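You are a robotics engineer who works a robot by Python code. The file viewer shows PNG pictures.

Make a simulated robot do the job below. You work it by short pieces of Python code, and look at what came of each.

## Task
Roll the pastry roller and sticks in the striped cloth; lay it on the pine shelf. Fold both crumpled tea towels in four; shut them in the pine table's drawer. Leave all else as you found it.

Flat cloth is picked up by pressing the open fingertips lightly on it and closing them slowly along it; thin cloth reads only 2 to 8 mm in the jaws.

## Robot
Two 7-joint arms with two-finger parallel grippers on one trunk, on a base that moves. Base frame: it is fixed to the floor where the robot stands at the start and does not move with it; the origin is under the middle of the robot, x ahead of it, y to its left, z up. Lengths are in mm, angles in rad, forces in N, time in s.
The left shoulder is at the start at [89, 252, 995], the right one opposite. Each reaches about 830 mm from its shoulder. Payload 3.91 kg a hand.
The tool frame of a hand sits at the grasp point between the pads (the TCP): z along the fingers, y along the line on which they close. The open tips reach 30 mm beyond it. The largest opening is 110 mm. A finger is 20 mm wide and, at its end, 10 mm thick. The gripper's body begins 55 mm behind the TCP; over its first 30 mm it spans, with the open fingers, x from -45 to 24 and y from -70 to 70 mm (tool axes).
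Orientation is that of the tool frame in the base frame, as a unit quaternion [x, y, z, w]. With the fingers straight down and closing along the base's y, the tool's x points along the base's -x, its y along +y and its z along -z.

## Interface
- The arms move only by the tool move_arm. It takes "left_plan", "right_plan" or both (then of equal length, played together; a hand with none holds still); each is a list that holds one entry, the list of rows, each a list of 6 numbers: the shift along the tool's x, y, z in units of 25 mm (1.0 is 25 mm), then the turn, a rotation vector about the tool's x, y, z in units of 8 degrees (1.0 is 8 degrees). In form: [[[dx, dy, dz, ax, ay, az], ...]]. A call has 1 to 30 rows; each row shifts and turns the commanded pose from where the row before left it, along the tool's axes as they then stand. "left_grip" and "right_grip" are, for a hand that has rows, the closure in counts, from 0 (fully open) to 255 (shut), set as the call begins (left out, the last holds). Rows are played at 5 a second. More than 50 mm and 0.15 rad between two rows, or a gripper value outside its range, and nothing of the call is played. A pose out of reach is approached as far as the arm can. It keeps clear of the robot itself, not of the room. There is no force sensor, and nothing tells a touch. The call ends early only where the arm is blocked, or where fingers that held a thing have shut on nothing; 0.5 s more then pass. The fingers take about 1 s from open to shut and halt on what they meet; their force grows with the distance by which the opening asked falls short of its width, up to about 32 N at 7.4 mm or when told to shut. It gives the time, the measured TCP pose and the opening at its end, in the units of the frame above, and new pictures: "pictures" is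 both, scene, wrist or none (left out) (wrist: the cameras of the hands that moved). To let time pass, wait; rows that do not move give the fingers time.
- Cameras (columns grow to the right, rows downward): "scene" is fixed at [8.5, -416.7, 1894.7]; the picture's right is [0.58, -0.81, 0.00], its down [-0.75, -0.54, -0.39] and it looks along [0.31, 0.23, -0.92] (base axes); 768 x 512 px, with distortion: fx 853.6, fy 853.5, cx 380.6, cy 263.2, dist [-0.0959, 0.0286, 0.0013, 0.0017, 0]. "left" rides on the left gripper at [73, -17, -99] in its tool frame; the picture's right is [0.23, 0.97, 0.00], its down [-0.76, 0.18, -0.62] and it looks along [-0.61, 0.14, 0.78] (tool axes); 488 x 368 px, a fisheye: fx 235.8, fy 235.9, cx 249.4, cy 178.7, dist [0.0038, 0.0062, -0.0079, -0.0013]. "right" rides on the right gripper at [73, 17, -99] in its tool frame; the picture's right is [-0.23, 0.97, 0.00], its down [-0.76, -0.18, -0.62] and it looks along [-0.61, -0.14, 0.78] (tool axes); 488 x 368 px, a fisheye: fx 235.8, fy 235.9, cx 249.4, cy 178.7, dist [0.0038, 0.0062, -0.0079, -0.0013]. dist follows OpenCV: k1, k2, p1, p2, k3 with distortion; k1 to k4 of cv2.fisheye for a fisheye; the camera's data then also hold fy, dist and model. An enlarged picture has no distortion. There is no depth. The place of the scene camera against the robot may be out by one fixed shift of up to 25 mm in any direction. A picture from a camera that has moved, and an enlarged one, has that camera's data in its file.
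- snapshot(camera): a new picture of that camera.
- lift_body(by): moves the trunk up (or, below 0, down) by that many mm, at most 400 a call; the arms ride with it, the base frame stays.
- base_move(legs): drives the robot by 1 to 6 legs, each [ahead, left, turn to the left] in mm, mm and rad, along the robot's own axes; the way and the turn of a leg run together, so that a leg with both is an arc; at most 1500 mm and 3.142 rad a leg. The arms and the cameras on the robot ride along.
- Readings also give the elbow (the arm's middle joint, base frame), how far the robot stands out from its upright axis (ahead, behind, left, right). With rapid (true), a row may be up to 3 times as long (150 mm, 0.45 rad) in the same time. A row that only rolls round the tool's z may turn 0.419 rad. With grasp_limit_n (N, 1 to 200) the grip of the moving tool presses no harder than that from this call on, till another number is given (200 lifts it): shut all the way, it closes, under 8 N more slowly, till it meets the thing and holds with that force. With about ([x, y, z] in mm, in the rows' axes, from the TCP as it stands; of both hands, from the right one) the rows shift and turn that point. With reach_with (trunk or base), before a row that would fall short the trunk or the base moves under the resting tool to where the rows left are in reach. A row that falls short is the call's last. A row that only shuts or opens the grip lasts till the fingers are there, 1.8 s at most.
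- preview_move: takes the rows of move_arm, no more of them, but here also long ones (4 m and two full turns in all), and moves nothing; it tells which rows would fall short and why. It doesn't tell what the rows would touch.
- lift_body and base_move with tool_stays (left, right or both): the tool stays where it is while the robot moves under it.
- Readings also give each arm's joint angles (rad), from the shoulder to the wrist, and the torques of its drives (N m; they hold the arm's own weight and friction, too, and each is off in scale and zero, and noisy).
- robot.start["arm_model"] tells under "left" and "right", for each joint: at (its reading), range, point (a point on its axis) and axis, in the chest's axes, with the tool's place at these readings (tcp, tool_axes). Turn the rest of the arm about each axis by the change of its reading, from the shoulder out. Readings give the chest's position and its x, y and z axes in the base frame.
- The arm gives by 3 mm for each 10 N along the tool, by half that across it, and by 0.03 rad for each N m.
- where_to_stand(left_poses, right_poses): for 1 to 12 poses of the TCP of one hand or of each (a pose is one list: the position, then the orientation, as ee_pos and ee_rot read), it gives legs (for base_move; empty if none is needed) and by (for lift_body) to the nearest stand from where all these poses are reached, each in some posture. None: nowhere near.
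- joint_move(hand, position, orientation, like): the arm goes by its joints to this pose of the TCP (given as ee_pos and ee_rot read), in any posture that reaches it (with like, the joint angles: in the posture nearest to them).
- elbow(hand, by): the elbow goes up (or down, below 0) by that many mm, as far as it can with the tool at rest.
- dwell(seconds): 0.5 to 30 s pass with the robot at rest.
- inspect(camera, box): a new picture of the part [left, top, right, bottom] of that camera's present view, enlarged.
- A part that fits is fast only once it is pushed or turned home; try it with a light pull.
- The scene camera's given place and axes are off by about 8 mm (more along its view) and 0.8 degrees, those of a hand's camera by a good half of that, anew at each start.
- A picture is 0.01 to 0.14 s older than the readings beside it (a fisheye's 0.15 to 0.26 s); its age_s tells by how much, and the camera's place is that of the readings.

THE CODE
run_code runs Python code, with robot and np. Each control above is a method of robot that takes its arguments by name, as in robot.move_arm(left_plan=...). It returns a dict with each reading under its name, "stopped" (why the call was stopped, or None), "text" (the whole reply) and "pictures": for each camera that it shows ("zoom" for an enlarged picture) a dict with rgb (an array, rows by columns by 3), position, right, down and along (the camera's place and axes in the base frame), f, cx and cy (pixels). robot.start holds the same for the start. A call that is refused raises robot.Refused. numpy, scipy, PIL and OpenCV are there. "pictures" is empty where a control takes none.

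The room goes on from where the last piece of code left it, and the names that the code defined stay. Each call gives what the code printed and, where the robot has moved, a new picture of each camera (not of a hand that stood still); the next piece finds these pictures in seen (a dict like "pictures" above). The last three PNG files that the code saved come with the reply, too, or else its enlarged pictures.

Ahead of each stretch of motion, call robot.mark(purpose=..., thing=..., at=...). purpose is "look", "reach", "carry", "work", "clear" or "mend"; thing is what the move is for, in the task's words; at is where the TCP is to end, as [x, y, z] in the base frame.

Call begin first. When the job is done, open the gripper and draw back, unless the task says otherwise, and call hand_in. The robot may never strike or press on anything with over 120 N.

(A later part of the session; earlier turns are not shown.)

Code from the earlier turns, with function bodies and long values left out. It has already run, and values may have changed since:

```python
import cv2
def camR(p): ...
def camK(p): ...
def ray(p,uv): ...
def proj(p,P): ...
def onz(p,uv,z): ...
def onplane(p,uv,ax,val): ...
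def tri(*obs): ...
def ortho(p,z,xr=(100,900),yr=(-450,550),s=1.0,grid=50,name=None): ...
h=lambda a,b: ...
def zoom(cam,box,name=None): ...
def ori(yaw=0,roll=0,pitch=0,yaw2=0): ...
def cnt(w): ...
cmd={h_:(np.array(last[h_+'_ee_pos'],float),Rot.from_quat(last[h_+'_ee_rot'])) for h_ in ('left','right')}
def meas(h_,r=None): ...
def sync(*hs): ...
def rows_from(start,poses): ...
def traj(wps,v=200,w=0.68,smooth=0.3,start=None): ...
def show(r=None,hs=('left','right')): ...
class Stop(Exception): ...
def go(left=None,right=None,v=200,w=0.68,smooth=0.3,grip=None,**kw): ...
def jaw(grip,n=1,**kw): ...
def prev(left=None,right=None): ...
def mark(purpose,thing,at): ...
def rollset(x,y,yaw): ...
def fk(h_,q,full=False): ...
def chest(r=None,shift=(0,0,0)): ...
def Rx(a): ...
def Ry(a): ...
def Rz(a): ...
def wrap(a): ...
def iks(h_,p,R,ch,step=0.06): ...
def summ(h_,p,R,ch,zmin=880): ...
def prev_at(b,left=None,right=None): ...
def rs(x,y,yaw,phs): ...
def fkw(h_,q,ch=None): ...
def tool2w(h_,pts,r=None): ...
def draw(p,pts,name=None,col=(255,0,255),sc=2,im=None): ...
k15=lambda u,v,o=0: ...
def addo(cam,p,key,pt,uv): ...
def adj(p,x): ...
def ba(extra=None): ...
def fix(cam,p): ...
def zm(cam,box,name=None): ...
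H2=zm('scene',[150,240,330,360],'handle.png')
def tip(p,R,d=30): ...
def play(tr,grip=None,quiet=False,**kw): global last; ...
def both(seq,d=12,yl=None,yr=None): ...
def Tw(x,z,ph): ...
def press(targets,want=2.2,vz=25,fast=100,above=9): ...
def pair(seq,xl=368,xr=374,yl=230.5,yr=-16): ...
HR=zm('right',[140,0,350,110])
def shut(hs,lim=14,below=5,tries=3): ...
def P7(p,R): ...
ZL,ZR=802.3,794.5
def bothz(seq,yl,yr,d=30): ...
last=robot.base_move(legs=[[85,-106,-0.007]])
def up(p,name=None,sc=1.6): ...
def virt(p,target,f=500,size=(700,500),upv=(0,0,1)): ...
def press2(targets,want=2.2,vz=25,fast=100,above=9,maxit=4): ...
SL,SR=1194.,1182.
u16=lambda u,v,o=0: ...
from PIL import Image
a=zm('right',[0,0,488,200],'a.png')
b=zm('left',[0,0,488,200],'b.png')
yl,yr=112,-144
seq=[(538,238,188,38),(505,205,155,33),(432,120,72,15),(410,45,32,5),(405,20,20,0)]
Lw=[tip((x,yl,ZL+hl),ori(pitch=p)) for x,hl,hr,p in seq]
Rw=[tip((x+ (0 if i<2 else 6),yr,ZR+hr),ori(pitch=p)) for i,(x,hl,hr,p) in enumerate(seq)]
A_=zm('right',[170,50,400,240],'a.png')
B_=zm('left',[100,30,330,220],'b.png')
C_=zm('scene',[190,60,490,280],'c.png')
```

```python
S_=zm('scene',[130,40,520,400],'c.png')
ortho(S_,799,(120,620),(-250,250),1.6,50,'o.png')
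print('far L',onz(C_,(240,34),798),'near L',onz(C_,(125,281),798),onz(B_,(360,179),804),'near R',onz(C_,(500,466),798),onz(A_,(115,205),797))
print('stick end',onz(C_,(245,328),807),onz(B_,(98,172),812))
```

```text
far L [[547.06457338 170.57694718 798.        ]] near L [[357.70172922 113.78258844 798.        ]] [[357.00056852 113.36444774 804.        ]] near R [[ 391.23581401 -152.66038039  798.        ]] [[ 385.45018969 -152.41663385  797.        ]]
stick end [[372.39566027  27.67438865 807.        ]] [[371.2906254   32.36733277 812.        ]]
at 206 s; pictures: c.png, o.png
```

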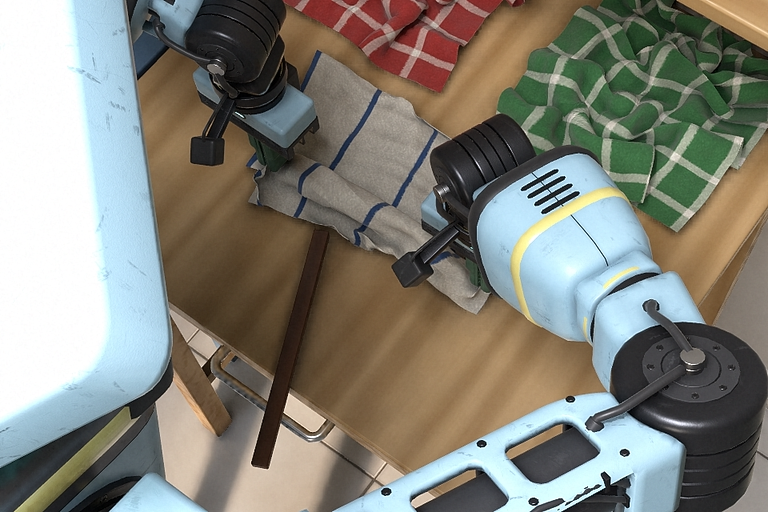

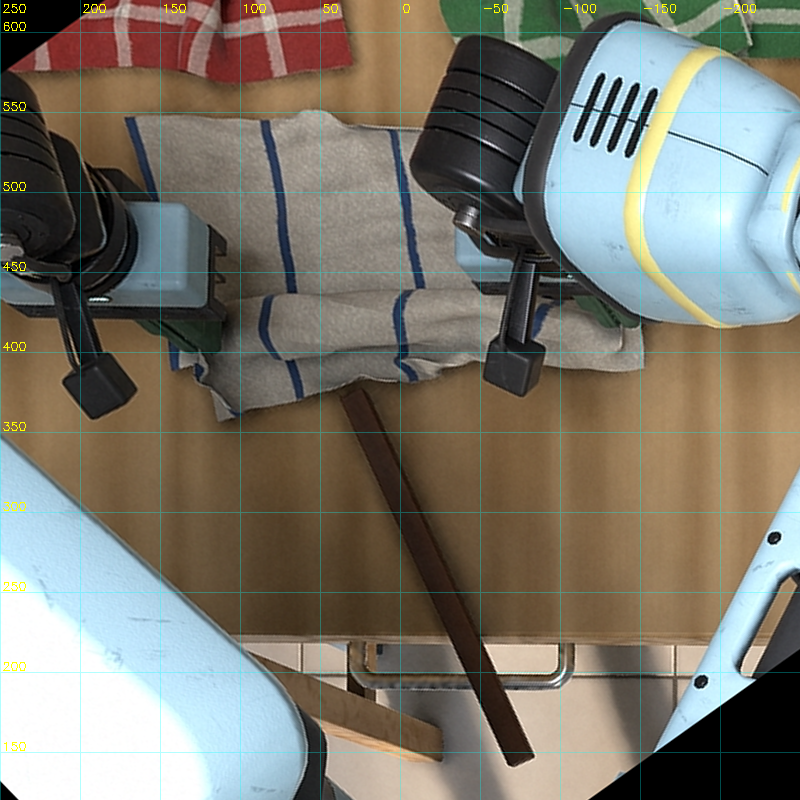

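```python
A_=zm('right',[205,75,305,165],'a.png')
C_=zm('scene',[300,180,430,270],'c.png')
B_=zm('left',[0,50,140,190],'b.png')
```

```text
at 206 s; pictures: a.png, c.png, b.png
```

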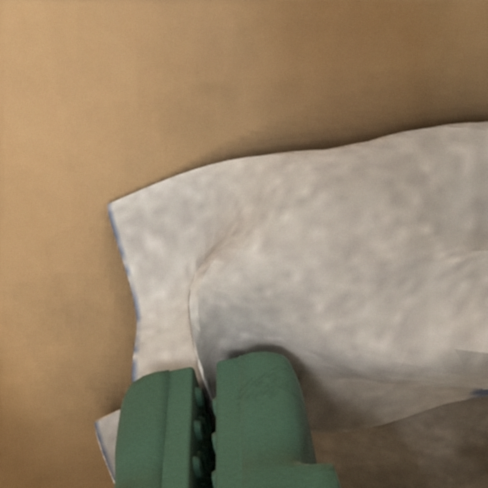

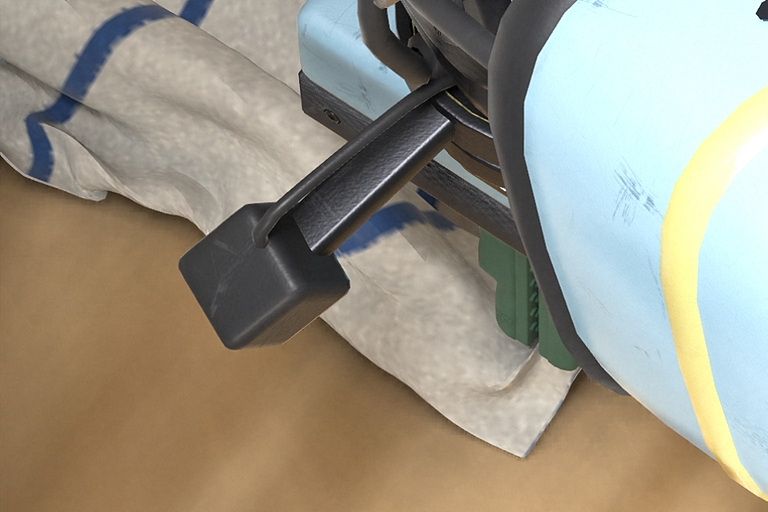

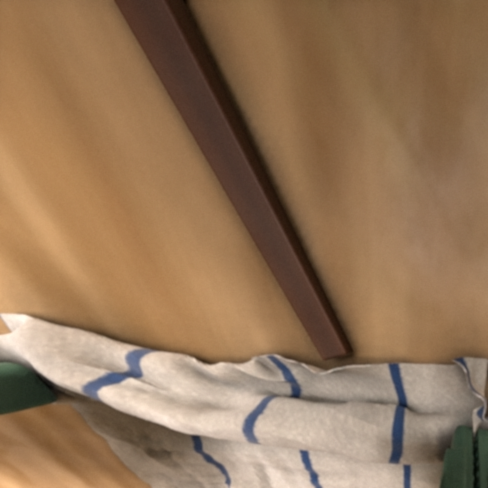

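```python
for n_,pa,pb in [('corner',(229,170),(30,92)),('s1',(280,152),(108,94)),('s2',(343,151),(178,143)),('s3',(445,150),(224,168))]:
    print(n_,tri((a,pa),(b,pb)))
print('top s1',tri((a,(275,222)),(b,(82,153))),'top s2',tri((a,(343,208)),(b,(138,186))))
Image.fromarray(cv2.resize(a['rgb'][110:250,200:340],(700,700),interpolation=cv2.INTER_CUBIC)).save('a.png')
Image.fromarray(cv2.resize(b['rgb'][30:190,0:160],(700,700),interpolation=cv2.INTER_CUBIC)).save('b.png')
```

```text
corner (array([ 478.6, -148.7, 1388.7]), [4.4, 4.4])
s1 (array([ 477.8,  -75.5, 1373.7]), [2.8, 2.8])
s2 (array([ 488.7,    2. , 1394.3]), [2.1, 2.1])
s3 (array([ 467.7,   70.2, 1436.1]), [0.8, 0.8])
top s1 (array([ 495. ,  -95.3, 1453.8]), [12.4, 12.4]) top s2 (array([ 484.3,  -21. , 1470.1]), [0.7, 0.7])
at 206 s; pictures: a.png, b.png
```

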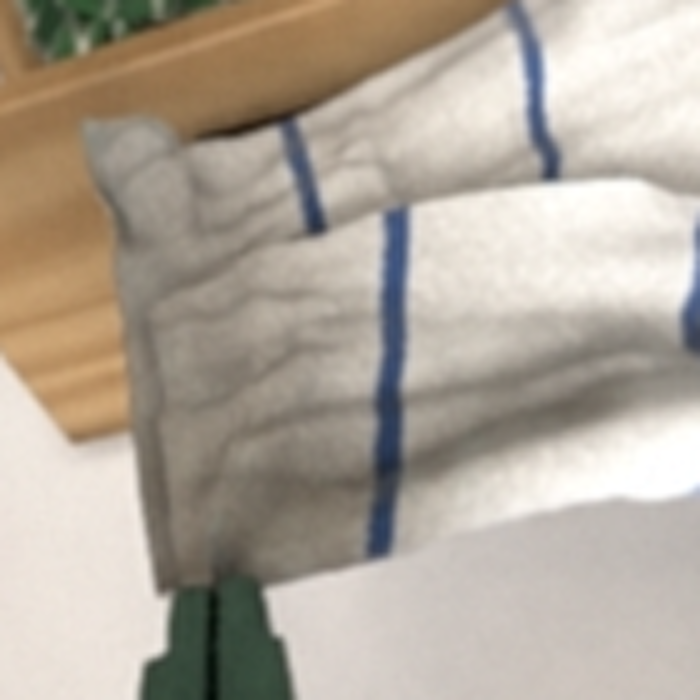

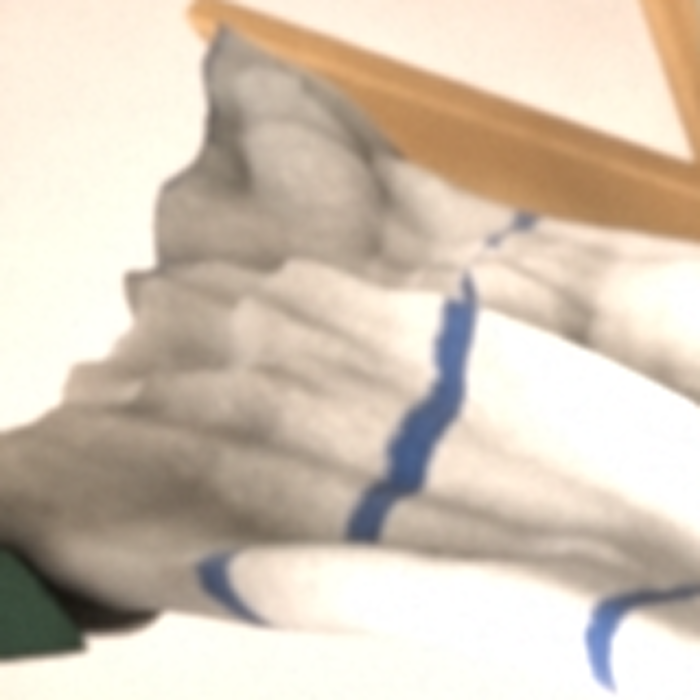

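```python
print('dark sliver on shelf',onz(a,(248,136),1190))
R0=ori()
Rw=[tip((422,-141,ZR+70),R0),tip((434,-138,ZR+100),R0),tip((464,-136,ZR+78),R0),tip((500,-134,ZR+32),R0),tip((504,-134,ZR+22),R0)]
mark('mend','striped cloth',Rw[-1][0])
go(right=Rw,v=[100,80,70,80,60],smooth=0.25)
```

```text
dark sliver on shelf [[ 591.29597185 -105.31715367 1190.        ]]
  right: pos [ 504.8 -134.1  845.4] err [ 0.8 -0.1 -1.1] rot err [ 0.1  0.  -0.2] w 1.9 elbow [298.0, -333.8, 1148.9]
     q [1.588, 0.34, -1.805, 1.168, -1.658, 1.201, -2.267] tq [19.66, -0.09, 7.62, -1.19, -0.14, 0.03, -0.02]
  t 209.3 stopped None chest [-35.3, 1.1, 1235.5] base [-48.7, -0.7, 0.008]
at 209 s; pictures: scene, right
```

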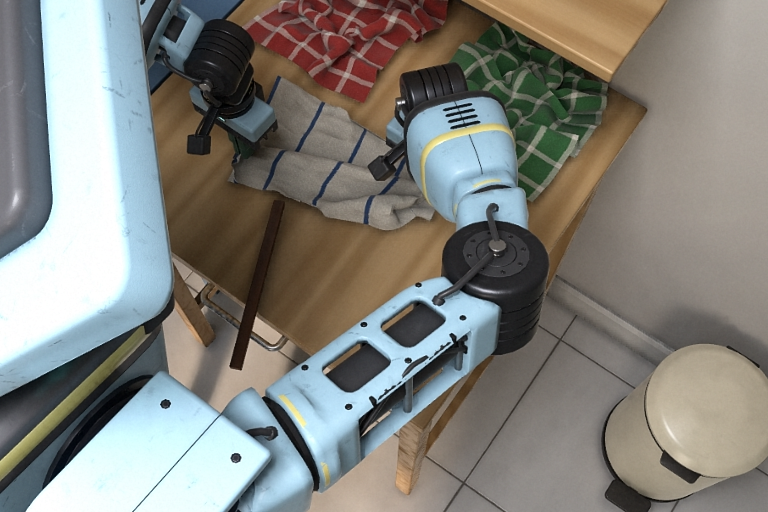

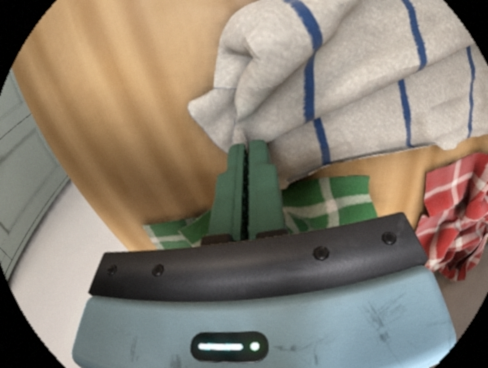

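```python
A_=zm('right',[160,0,360,190],'a.png')
C_=zm('scene',[310,130,480,260],'c.png')
S_=zm('scene',[200,50,500,290])
ortho(S_,801,(320,600),(-220,220),2.0,50,'o.png')
```

```text
at 212 s; pictures: a.png, c.png, o.png
```

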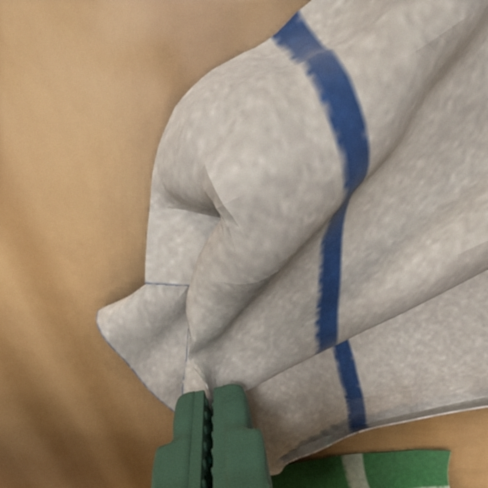

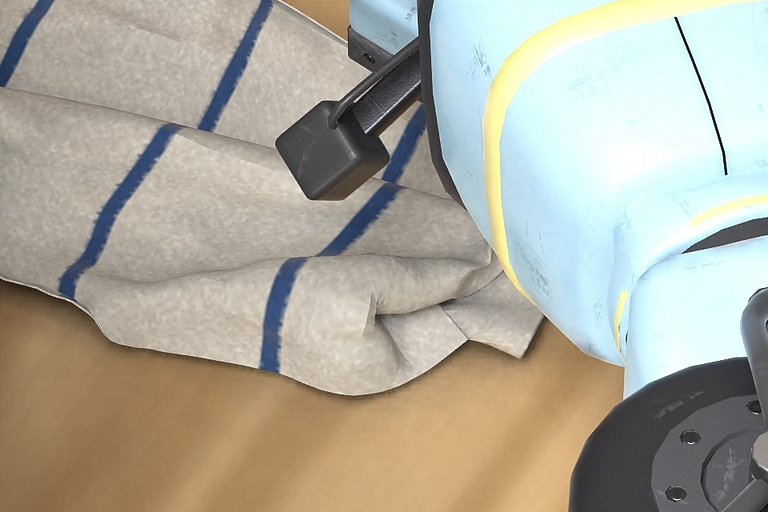

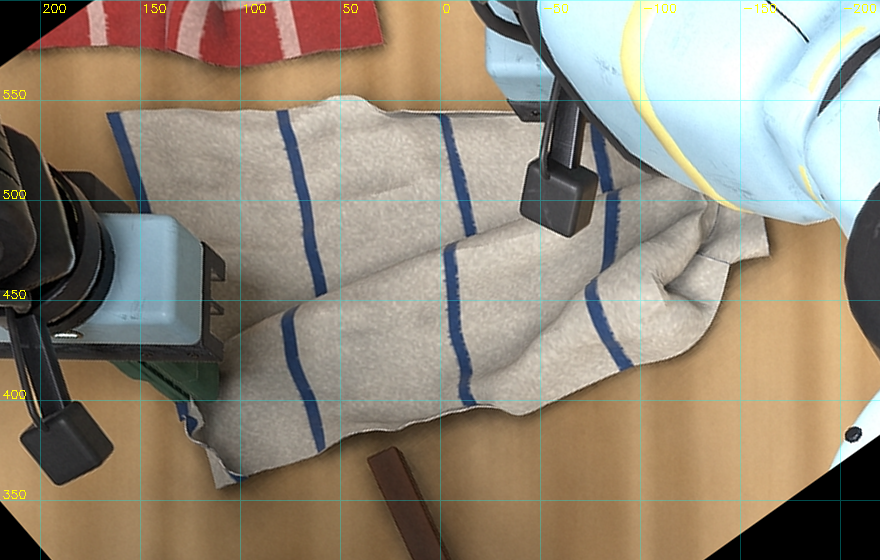

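```python
mark('clear','striped cloth',cmd['right'][0]+[0,0,50])
jaw({'left':34,'right':38},n=2,grasp_limit_n=12,quiet=True)
print(last['left_width'],last['right_width'])
Rs=ori(yaw=24.5)
Lw=[tip((402,112,ZL+65),R0),tip((470,126,ZL+70),R0),tip((533,139,ZL+50),R0)]
Rw=[tip((500,-134,ZR+68),R0),tip((350,-65,ZR+85),ori(yaw=18)),tip((264,-23,ZR+50),Rs)]
prev(Lw,Rw)
mark('mend','stick',tip((264,-23,ZR+3),Rs)[0])
go(left=Lw,right=Rw,v=[120,220,180])
```

```text
33.8 37.8
every row is in reach
  left: pos [531.8 141.2 879.5] err [-1.2  2.2 -2.8] rot err [ 0.1  0.7 -0.2] w 33.8 elbow [303.9, 322.9, 1164.9]
     q [1.641, 0.295, -1.78, 1.045, -1.587, 1.267, -2.377] tq [21.13, -0.58, 7.34, 0.54, 0.06, -0.04, 0.07]
  right: pos [265.2 -22.8 873.4] err [ 1.2  0.2 -1.1] rot err [-0.2  0.2 -0.1] w 37.8 elbow [306.0, -313.0, 1161.1]
     q [1.642, 0.274, -1.932, 1.993, -1.906, 1.281, -1.763] tq [14.3, 0.13, 8.46, 0.44, 0.05, 0.01, -0.09]
  t 215.6 stopped None chest [-35.3, 1.1, 1235.4] base [-48.7, -0.7, 0.008]
at 216 s; pictures: scene, right, left
```

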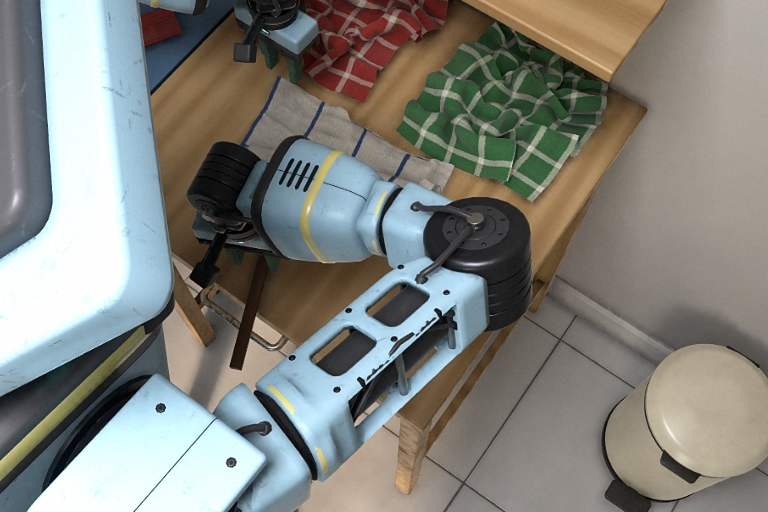

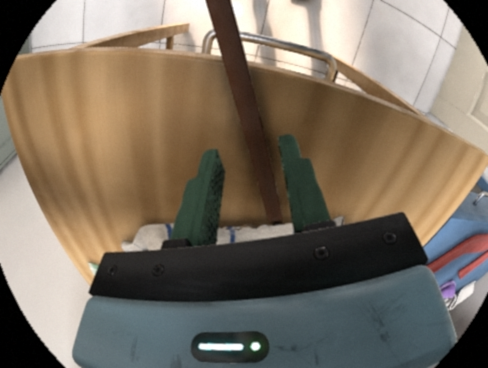

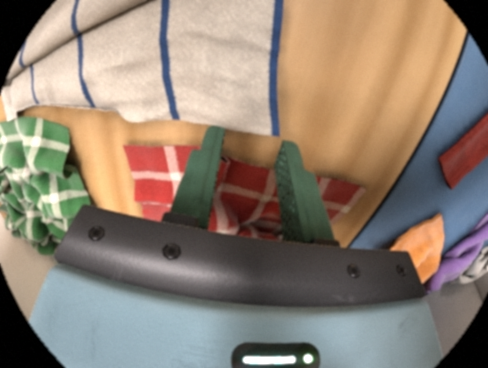

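```python
A_=zm('right',[170,4,370,204],'a.png')
HR2=A_
ortho(A_,804,(180,380),(-120,80),3,20,'o.png')
S_=zm('scene',[230,50,500,240])
ortho(S_,799,(400,620),(-220,220),2.0,50,'o2.png')
```

```text
at 216 s; pictures: a.png, o.png, o2.png
```

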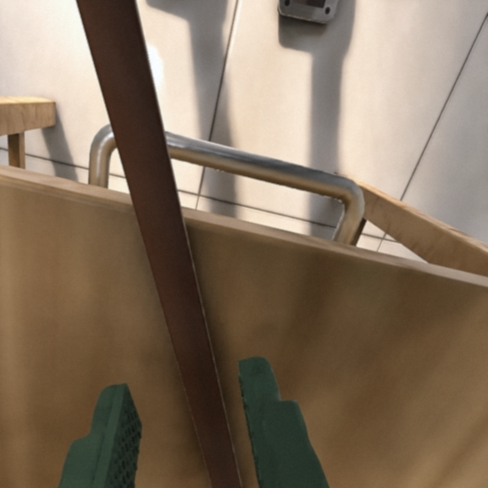

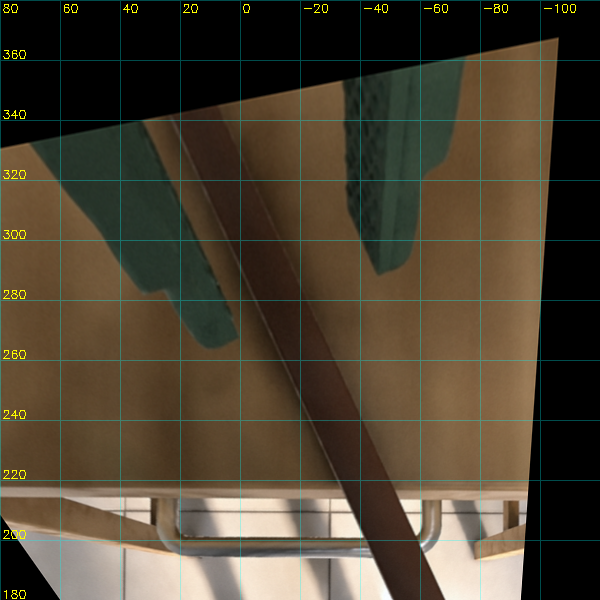

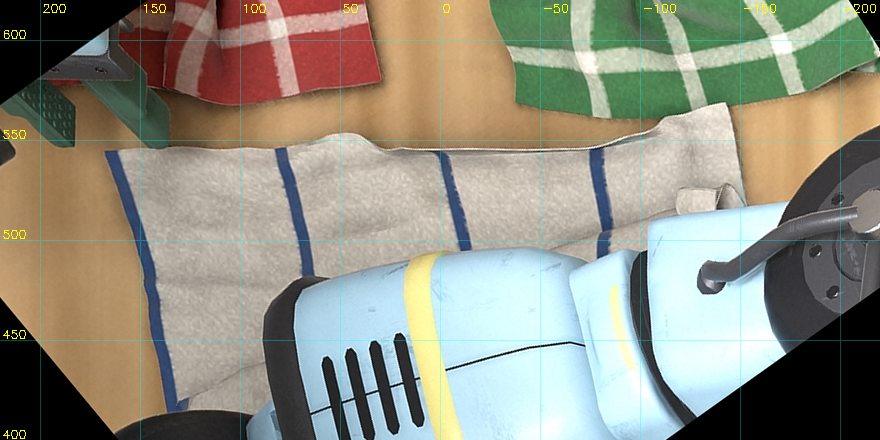

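```python
print('handle',tri((HR2,(104,137)),(H2,(525,460))),tri((HR2,(352,193)),(H2,(232,250))),tri((HR2,(104,137)),(HR,(115,278))),tri((HR2,(352,193)),(HR,(362,212))))
go(right=[tip((264,-22.5,ZR+12),Rs),tip((264,-22.5,ZR+3.5),Rs)],v=[100,40],quiet=True)
jaw({'right':0},grasp_limit_n=12,quiet=True)
shut(['right'],12,17)
show(hs=('right',))
```

```text
handle (array([208.2, -75.4, 716.3]), [1.5, 1.5]) (array([201.7,  35.6, 765. ]), [0.1, 0.1]) (array([209.3, -79.2, 686.9]), [0.2, 0.2]) (array([208. ,  58. , 704.7]), [1.8, 1.8])
  widths [15.3]
  right: pos [266.  -22.  826.8] err [ 2.   0.5 -1.2] rot err [-0.   0.2 -0.3] w 15.3 elbow [299.9, -305.8, 1133.0]
     q [1.56, 0.25, -1.986, 1.902, -1.986, 1.222, -1.782] tq [14.19, -0.59, 8.13, 1.29, -0.01, 0.07, -0.04]
  t 219.2 stopped None chest [-35.2, 1.1, 1235.4] base [-48.7, -0.7, 0.008]
at 219 s; pictures: scene, right
```

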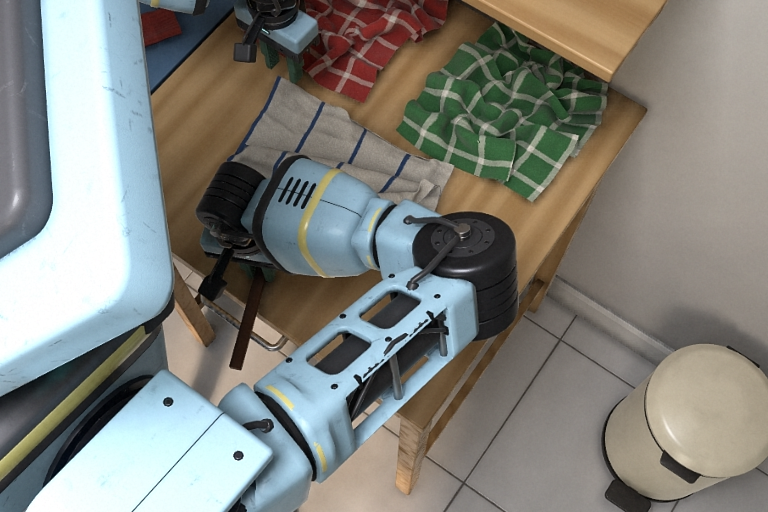

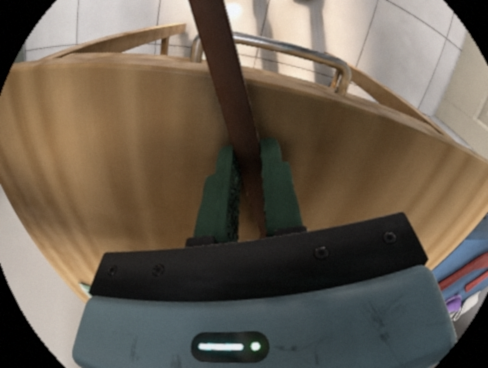

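```python
mark('mend','stick',tip((380,-250,ZR+3.5),R0)[0])
Rw=[tip((266,-26,ZR+40),Rs),tip((345,-200,ZR+45),ori(yaw=4)),tip((380,-250,ZR+18),R0),tip((380,-250,ZR+4),R0)]
go(right=Rw,v=[90,220,160,45],quiet=True)
jaw({'right':34},n=2,quiet=True)
print(last['right_width'])
mark('reach','striped cloth',tip((548,-120,ZR),R0)[0])
go(right=[tip((381,-250,ZR+40),R0),tip((470,-175,ZR+65),R0),tip((545,-120,ZR+50),R0)],v=[110,220,160])
```

```text
34.4
  right: pos [ 546.2 -119.1  873.6] err [ 1.2  0.9 -0.9] rot err [0.  0.2 0.1] w 34.4 elbow [308.8, -289.8, 1161.0]
     q [1.628, 0.208, -1.794, 0.909, -1.559, 1.251, -2.419] tq [20.8, -0.57, 6.86, -1.79, -0.12, 0.0, -0.07]
  t 225.2 stopped None chest [-35.7, 1.0, 1236.0] base [-48.7, -0.7, 0.008]
at 225 s; pictures: scene, right
```

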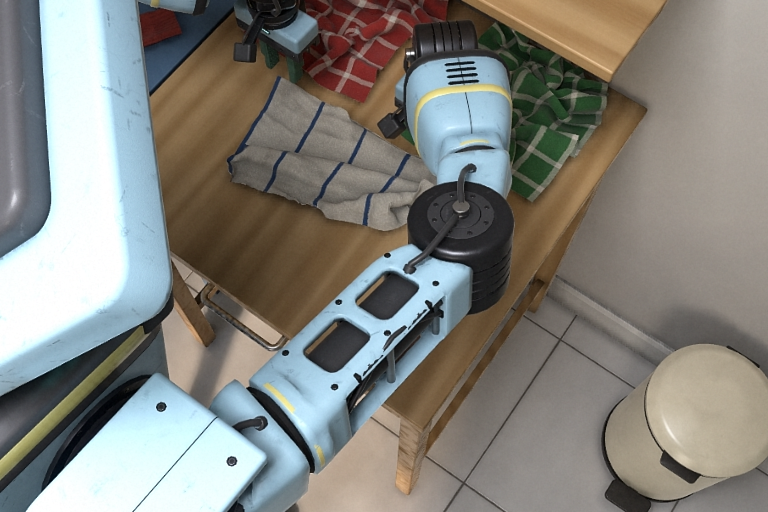

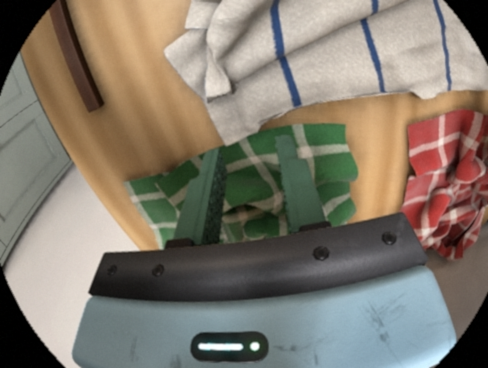

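```python
A_=zm('right',[160,20,340,200],'a.png')
B_=zm('left',[160,20,340,200])
i1=ortho(A_,796,(480,600),(-180,-60),4,20)
i2=ortho(B_,804,(480,600),(80,200),4,20)
Image.fromarray(np.hstack([i2,i1])).save('o.png')
```

```text
at 225 s; pictures: a.png, o.png
```

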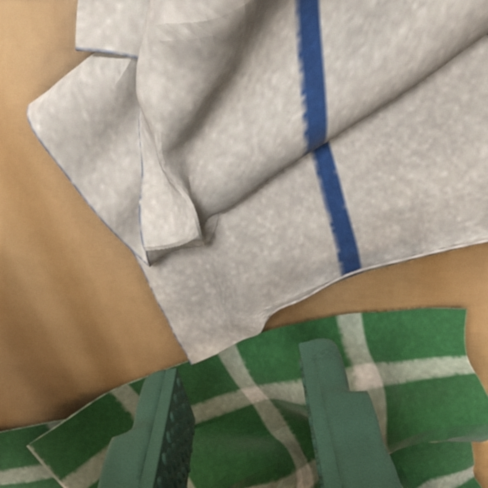

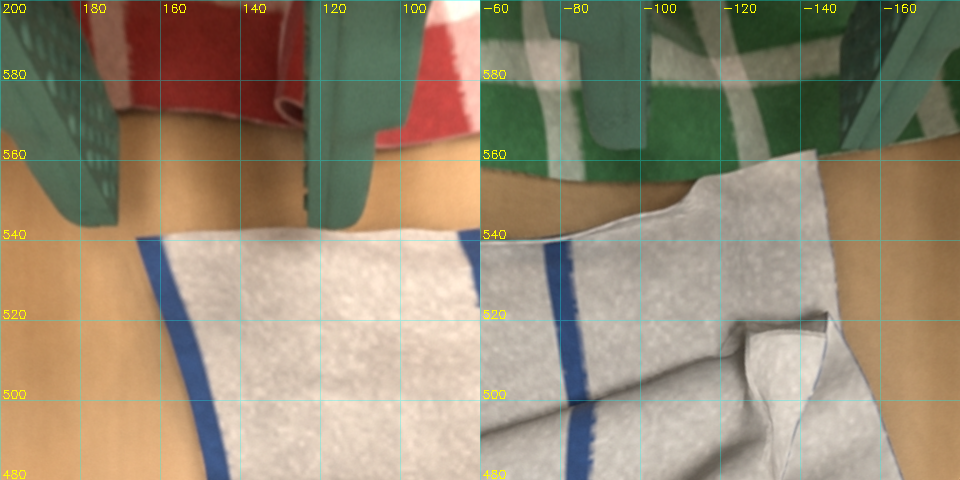

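```python
mark('reach','striped cloth',tip((536,-122,ZR),R0)[0])
press2({'left':((530,135,ZL+0.5),R0),'right':((536,-123,ZR+0.5),R0)},want=2.3)
go(left=[(cmd['left'][0]+[0,-13,0],None)],right=[(cmd['right'][0]+[0,13,0],None)],v=16,smooth=0.1,grip={'left':0,'right':0},grasp_limit_n=10,quiet=True)
shut(['left','right'],14,5)
show()
```

```text
press {'left': (2.6, 833.1, 19.18), 'right': (1.6, 824.3, 18.35)}
  widths [1.9, 2.1]
  left: pos [528.2 124.  833. ] err [-1.8  2.  -0.1] rot err [ 0.1  0.3 -0.5] w 1.9 elbow [301.0, 295.9, 1137.1]
     q [1.553, 0.213, -1.794, 0.929, -1.618, 1.199, -2.398] tq [19.68, 0.12, 5.52, 1.02, 0.03, -0.08, 0.08]
  right: pos [ 537.2 -109.3  824.2] err [1.2 0.7 0.6] rot err [ 0.1 -0.1  0. ] w 2.1 elbow [303.0, -273.1, 1131.9]
     q [1.541, 0.155, -1.81, 0.827, -1.59, 1.176, -2.429] tq [18.41, 0.01, 6.01, -0.9, 0.01, 0.03, -0.08]
  t 228.8 stopped None chest [-36.0, 1.2, 1236.0] base [-48.7, -0.7, 0.008]
at 229 s; pictures: scene, right, left
```

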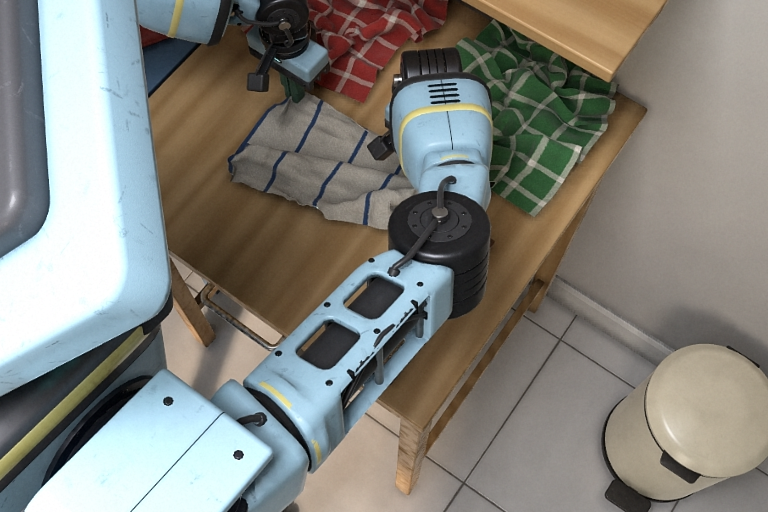

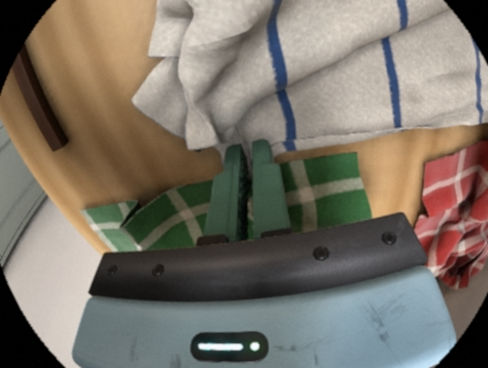

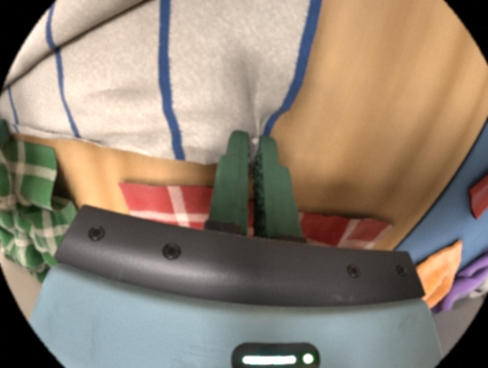

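```python
A_=zm('right',[170,90,330,230],'a.png')
S_=zm('scene',[400,0,680,240],'c.png')
```

```text
at 229 s; pictures: a.png, c.png
```

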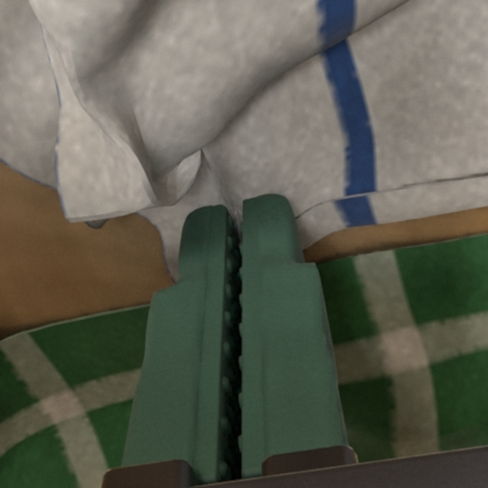

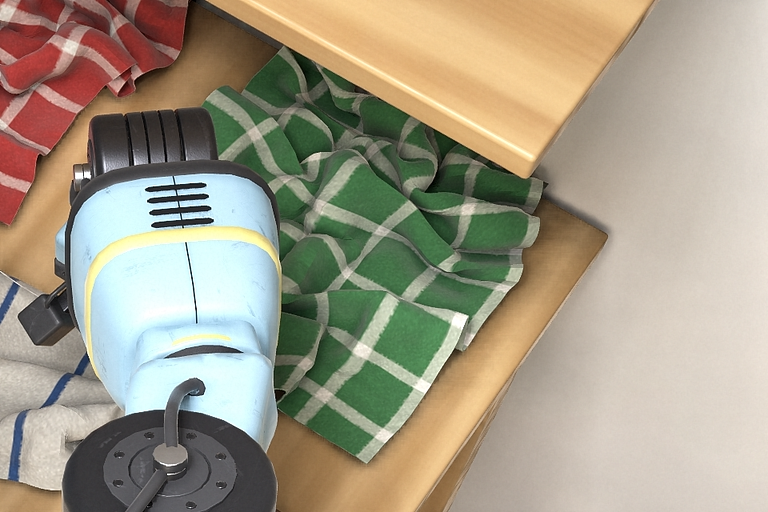

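```python
def two(seq,yl,yr,dxl=0,dxr=0):
    L=[];R_=[]
    for s_ in seq:
        x,h,p=s_[:3]; a1=s_[3] if len(s_)>3 else yl; a2=s_[4] if len(s_)>4 else yr
        L.append(tip((x+dxl,a1,ZL+h),ori(pitch=p))); R_.append(tip((x+dxr,a2,ZR+h),ori(pitch=p)))
    return L,R_
Lw,Rw=two([(522,25,0,122,-112),(480,95,0,121,-118),(390,215,0),(268,318,0)],120,-121)
prev(Lw,Rw)
mark('mend','striped cloth',Lw[-1][0])
go(left=Lw,right=Rw,v=[60,150,200,170],smooth=0.4,grasp_limit_n=15)
```

```text
every row is in reach
  left: pos [ 268.5  121.5 1150.4] err [0.5 1.5 0.1] rot err [ 0.1  0.5 -0.5] w 2.1 elbow [250.1, 429.0, 1329.0]
     q [2.176, 0.641, -1.553, 2.239, -1.199, 1.576, -1.55] tq [14.49, 0.0, 7.77, -1.31, 0.11, 0.05, 0.11]
  right: pos [ 269.6 -119.7 1142.4] err [ 1.6  1.3 -0.1] rot err [-0.1  0.3  0.1] w 2.1 elbow [250.1, -428.1, 1332.9]
     q [2.197, 0.651, -1.602, 2.253, -1.213, 1.538, -1.546] tq [12.73, -0.92, 7.73, -3.71, -0.01, 0.18, -0.09]
  t 232.5 stopped None chest [-34.9, 1.0, 1234.9] base [-48.7, -0.8, 0.008]
at 232 s; pictures: scene, right, left
```

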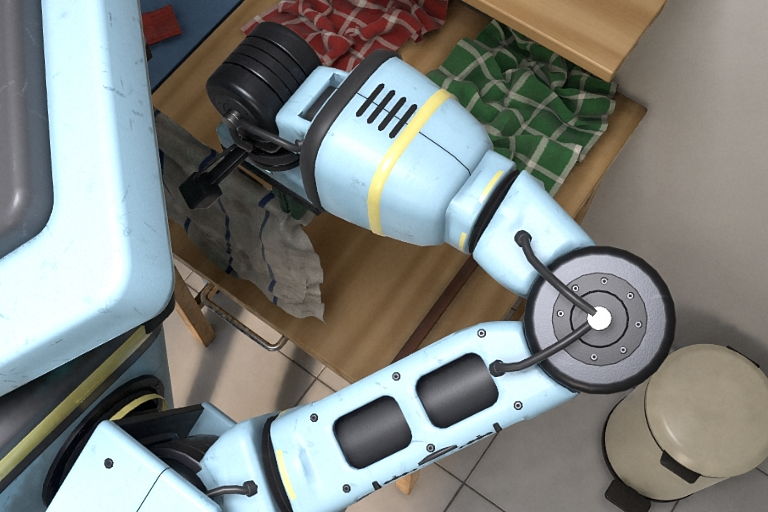

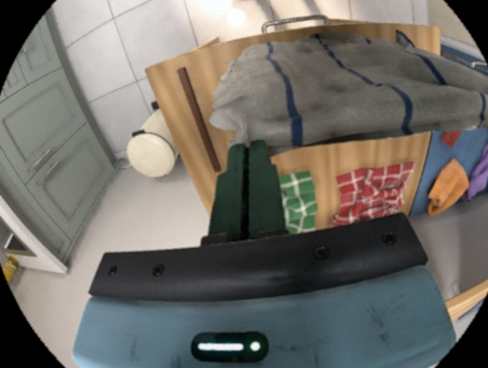

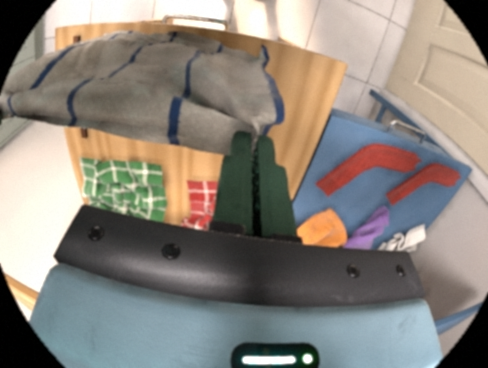

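```python
A_=zm('right',[195,2,455,162],'a.png')
B_=zm('left',[60,2,320,162],'b.png')
C_=zm('scene',[140,100,380,340],'c.png')
```

```text
at 235 s; pictures: a.png, b.png, c.png
```

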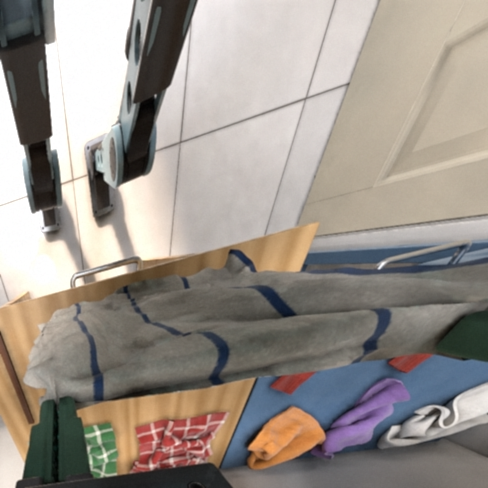

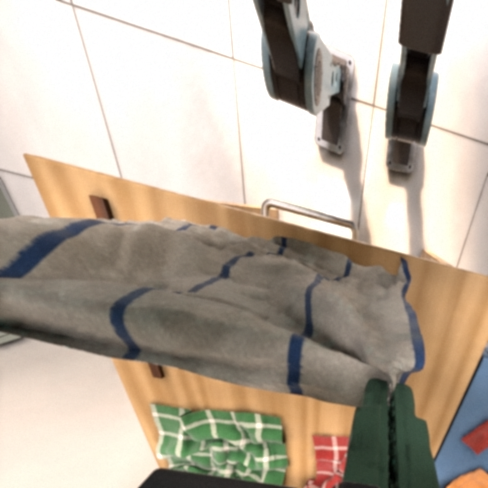

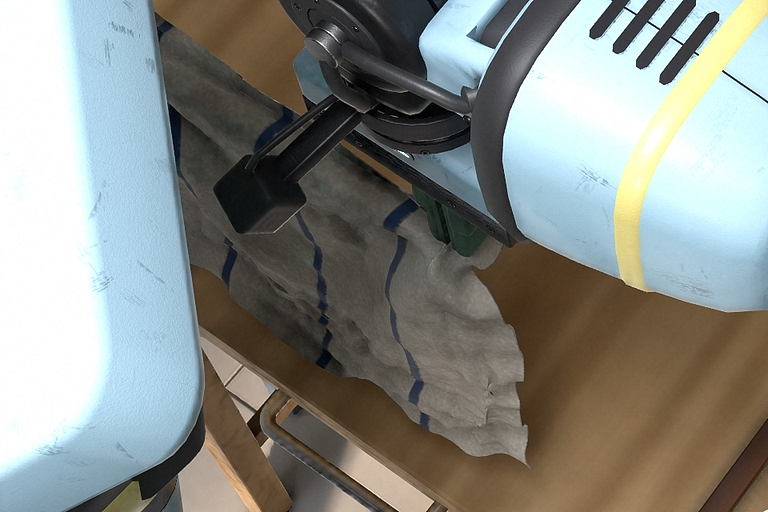

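```python
print('s2',tri((C_,(320,365)),(B_,(283,240)),(A_,(124,288))))
print('s3',tri((C_,(226,288)),(B_,(350,262)),(A_,(185,277))))
print('Lc',tri((B_,(404,258)),(A_,(232,251))))
print('s1',tri((C_,(426,430)),(B_,(216,227))))
print('handle L bend',tri((B_,(354,226)),(A_,(136,261)),(C_,(268,425)),(HR2,(352,193))))
print('handle R bend',tri((B_,(267,204)),(A_,(75,275)),(HR2,(104,137))))
HB3,HA3,HC3=B_,A_,C_
```

```text
s2 (array([235.1,  -6.8, 862.5]), [2.1, 2.6, 1.8])
s3 (array([239.2,  73. , 874.1]), [2.6, 2.0, 2.0])
Lc (array([223.8, 133.1, 874.1]), [0.1, 0.1])
s1 (array([241. , -83.4, 855.8]), [1.5, 1.5])
handle L bend (array([210.1,  56.9, 707. ]), [1.4, 1.8, 1.6, 4.1])
handle R bend (array([208.2, -71.6, 723.7]), [5.0, 3.2, 3.2])
at 235 s; pictures: none, as the robot has not moved
```

```python
Lw,Rw=two([(274,262,0),(312,222,0),(420,115,0),(490,40,0),(515,14,0),(523,6,0)],120,-121)
prev(Lw,Rw)
mark('mend','striped cloth',Lw[-1][0])
go(left=Lw,right=Rw,v=[110,110,170,140,80,50],smooth=0.3)
```

```text
every row is in reach
  left: pos [521.1 122.2 836.1] err [-1.9  2.2 -2.2] rot err [ 0.2  0.7 -0.3] w 2.1 elbow [301.0, 302.2, 1141.0]
     q [1.566, 0.23, -1.805, 0.981, -1.616, 1.204, -2.363] tq [21.28, -0.26, 7.33, 1.13, -0.05, -0.07, 0.14]
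  right: pos [ 524.5 -120.5  829.6] err [ 1.5  0.5 -0.9] rot err [-0.1  0.1  0.1] w 2.1 elbow [303.0, -296.8, 1141.9]
     q [1.571, 0.229, -1.843, 0.969, -1.593, 1.168, -2.361] tq [20.01, 0.07, 7.26, -0.9, -0.11, 0.0, 0.02]
  t 238.6 stopped None chest [-35.4, 1.0, 1236.1] base [-48.7, -0.7, 0.008]
at 239 s; pictures: scene, right, left
```

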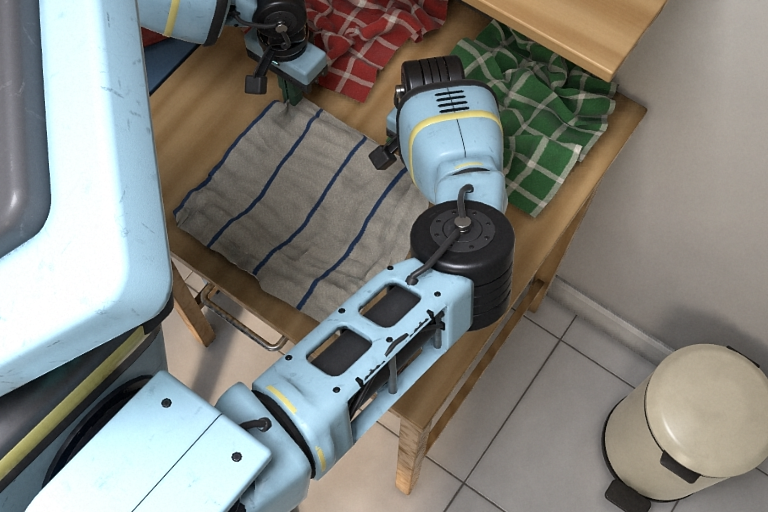

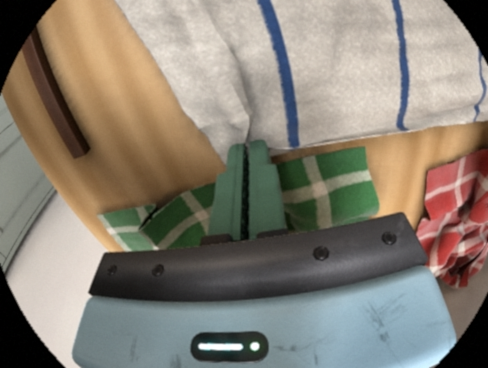

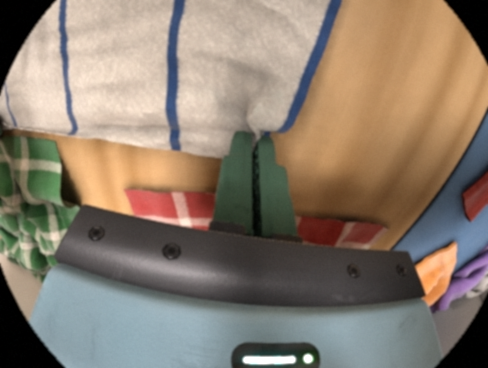

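```python
mark('clear','striped cloth',cmd['left'][0]+[0,0,40])
go(left=[(cmd['left'][0]+[0,10,0],None)],right=[(cmd['right'][0]+[0,-10,0],None)],v=25,smooth=0.1,grip={'left':34,'right':34},quiet=True)
RL=ori(yaw=90,pitch=18)
Lw=[tip((520,132,ZL+45),R0),tip((440,125,ZL+120),ori(yaw=15)),tip((425,90,ZL+330),ori(yaw=60,pitch=5)),tip((470,40,SL+75),ori(yaw=88,pitch=12)),tip((585,5,SL+95),RL)]
Rw=[tip((520,-133,ZR+45),R0),tip((440,-205,ZR+65),R0),tip((385,-248,ZR+55),R0),tip((380,-250,ZR+40),R0),tip((380,-250,ZR+35),R0)]
prev(Lw,Rw)
for p,R in Lw: print(summ('left',p,R,chest()))
print(summ('left',*tip((620,0,SL+10),RL),chest()))
```

```text
left hand would fall short: row 5 (row 5: the arm would meet the robot's body; short by 12.0 mm and 0.017 rad; no clear posture reaches the last pose from here; it does with the base 100.0 mm ahead and 0.0 to the left; it does with the tool turned by [0.0, -0.524, 0.0] rad about the base axes; with reach_with the robot looks for a place from which the rows are in reach)
mg 0.70 q [ 1.7  0.3 -1.8  1.1 -1.6  1.2 -2.3] E [ 304.  326. 1172.] Ez 1015..1258
mg 0.70 q [ 1.8  0.5 -1.8  1.6 -1.6  1.3 -1.7] E [ 291.  383. 1224.] Ez 1035..1356
mg 0.62 q [ 2.3  0.4 -1.9  1.7 -1.2  1.4 -0.9] E [ 261.  361. 1383.] Ez 1223..1494
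mg 0.45 q [ 2.5  0.2 -1.8  1.3 -1.1  1.6 -0.6] E [ 245.  287. 1436.] Ez 1335..1508
NONE
NONE
at 240 s; pictures: scene, right, left
```

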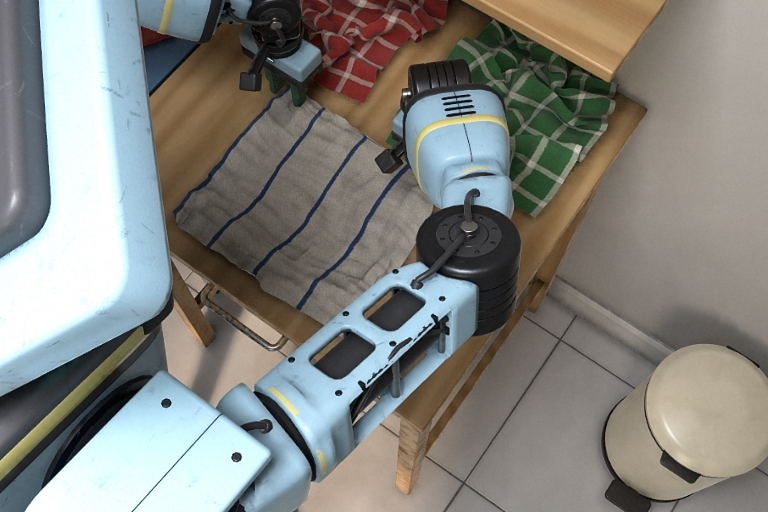

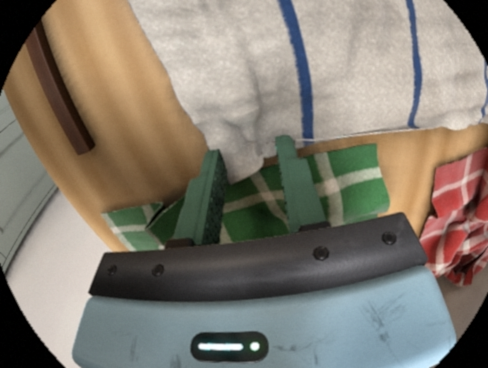

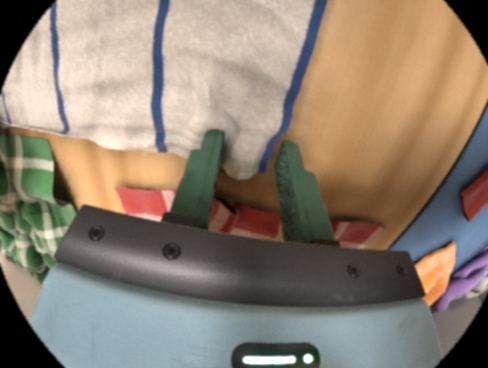

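```python
for bx in (-15,0,15):
    sh=bx+48.7; ch=chest(shift=(sh,0,0)); print('base',bx)
    print(' P1',summ('left',*tip((620,5,SL+10),ori(yaw=90,pitch=6,roll=12)),ch))
    print(' P2',summ('right',*tip((591,-5,SR+3),ori(yaw=-90,roll=-8)),ch))
    print(' P3',summ('left',*tip((615,108,SL+25),ori(yaw=90)),ch))
    print(' P4',summ('left',*tip((265,135,ZL),ori()),ch))
    Lw,Rw=two([(400,60,0),(265,30,0),(265,0,0),(275,80,0),(330,120,0)],135,-135)
    prev_at((sh,0,0),Lw,Rw)
S_=zm('scene',[150,70,480,370])
ortho(S_,799,(200,600),(-220,220),2.0,50,'o2.png')
```

```text
base -15
 P1 mg 0.20 q [ 2.1 -0.2 -1.6  0.3 -1.3  1.7 -1.1] E [ 322.  159. 1330.] Ez 1317..1339
 P2 mg 0.30 q [ 2.1 -0.1 -1.7  0.5 -1.2  1.7 -0.9] E [ 331. -185. 1330.] Ez 1279..1364
 P3 NONE
 P4 mg 0.67 q [ 1.4  0.6 -1.9  2.2 -2.2  1.3 -1.5] E [ 274.  430. 1112.] Ez 923..1262
every row is in reach
base 0
 P1 mg 0.36 q [ 2.1 -0.  -1.6  0.6 -1.2  1.6 -0.9] E [ 346.  211. 1337.] Ez 1265..1387
 P2 mg 0.38 q [ 2.2 -0.  -1.8  0.7 -1.1  1.6 -0.8] E [ 345. -213. 1346.] Ez 1266..1393
 P3 mg 0.29 q [ 2.3 -0.1 -2.3  0.5 -0.7  1.7 -1.2] E [ 333.  212. 1371.] Ez 1320..1379
 P4 mg 0.65 q [ 1.4  0.6 -1.9  2.2 -2.2  1.4 -1.4] E [ 285.  431. 1105.] Ez 920..1257
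every row is in reach
base 15
 P1 mg 0.43 q [ 2.2  0.  -1.7  0.8 -1.2  1.6 -0.8] E [ 360.  235. 1347.] Ez 1253..1411
 P2 mg 0.43 q [ 2.2  0.  -1.8  0.8 -1.   1.6 -0.8] E [ 357. -231. 1359.] Ez 1262..1413
 P3 mg 0.35 q [ 2.4  0.  -2.2  0.7 -0.8  1.7 -1.1] E [ 340.  240. 1391.] Ez 1316..1408
 P4 mg 0.61 q [ 1.4  0.6 -1.9  2.3 -2.3  1.4 -1.4] E [ 296.  432. 1098.] Ez 918..1252
every row is in reach
at 240 s; pictures: scene, o2.png
```

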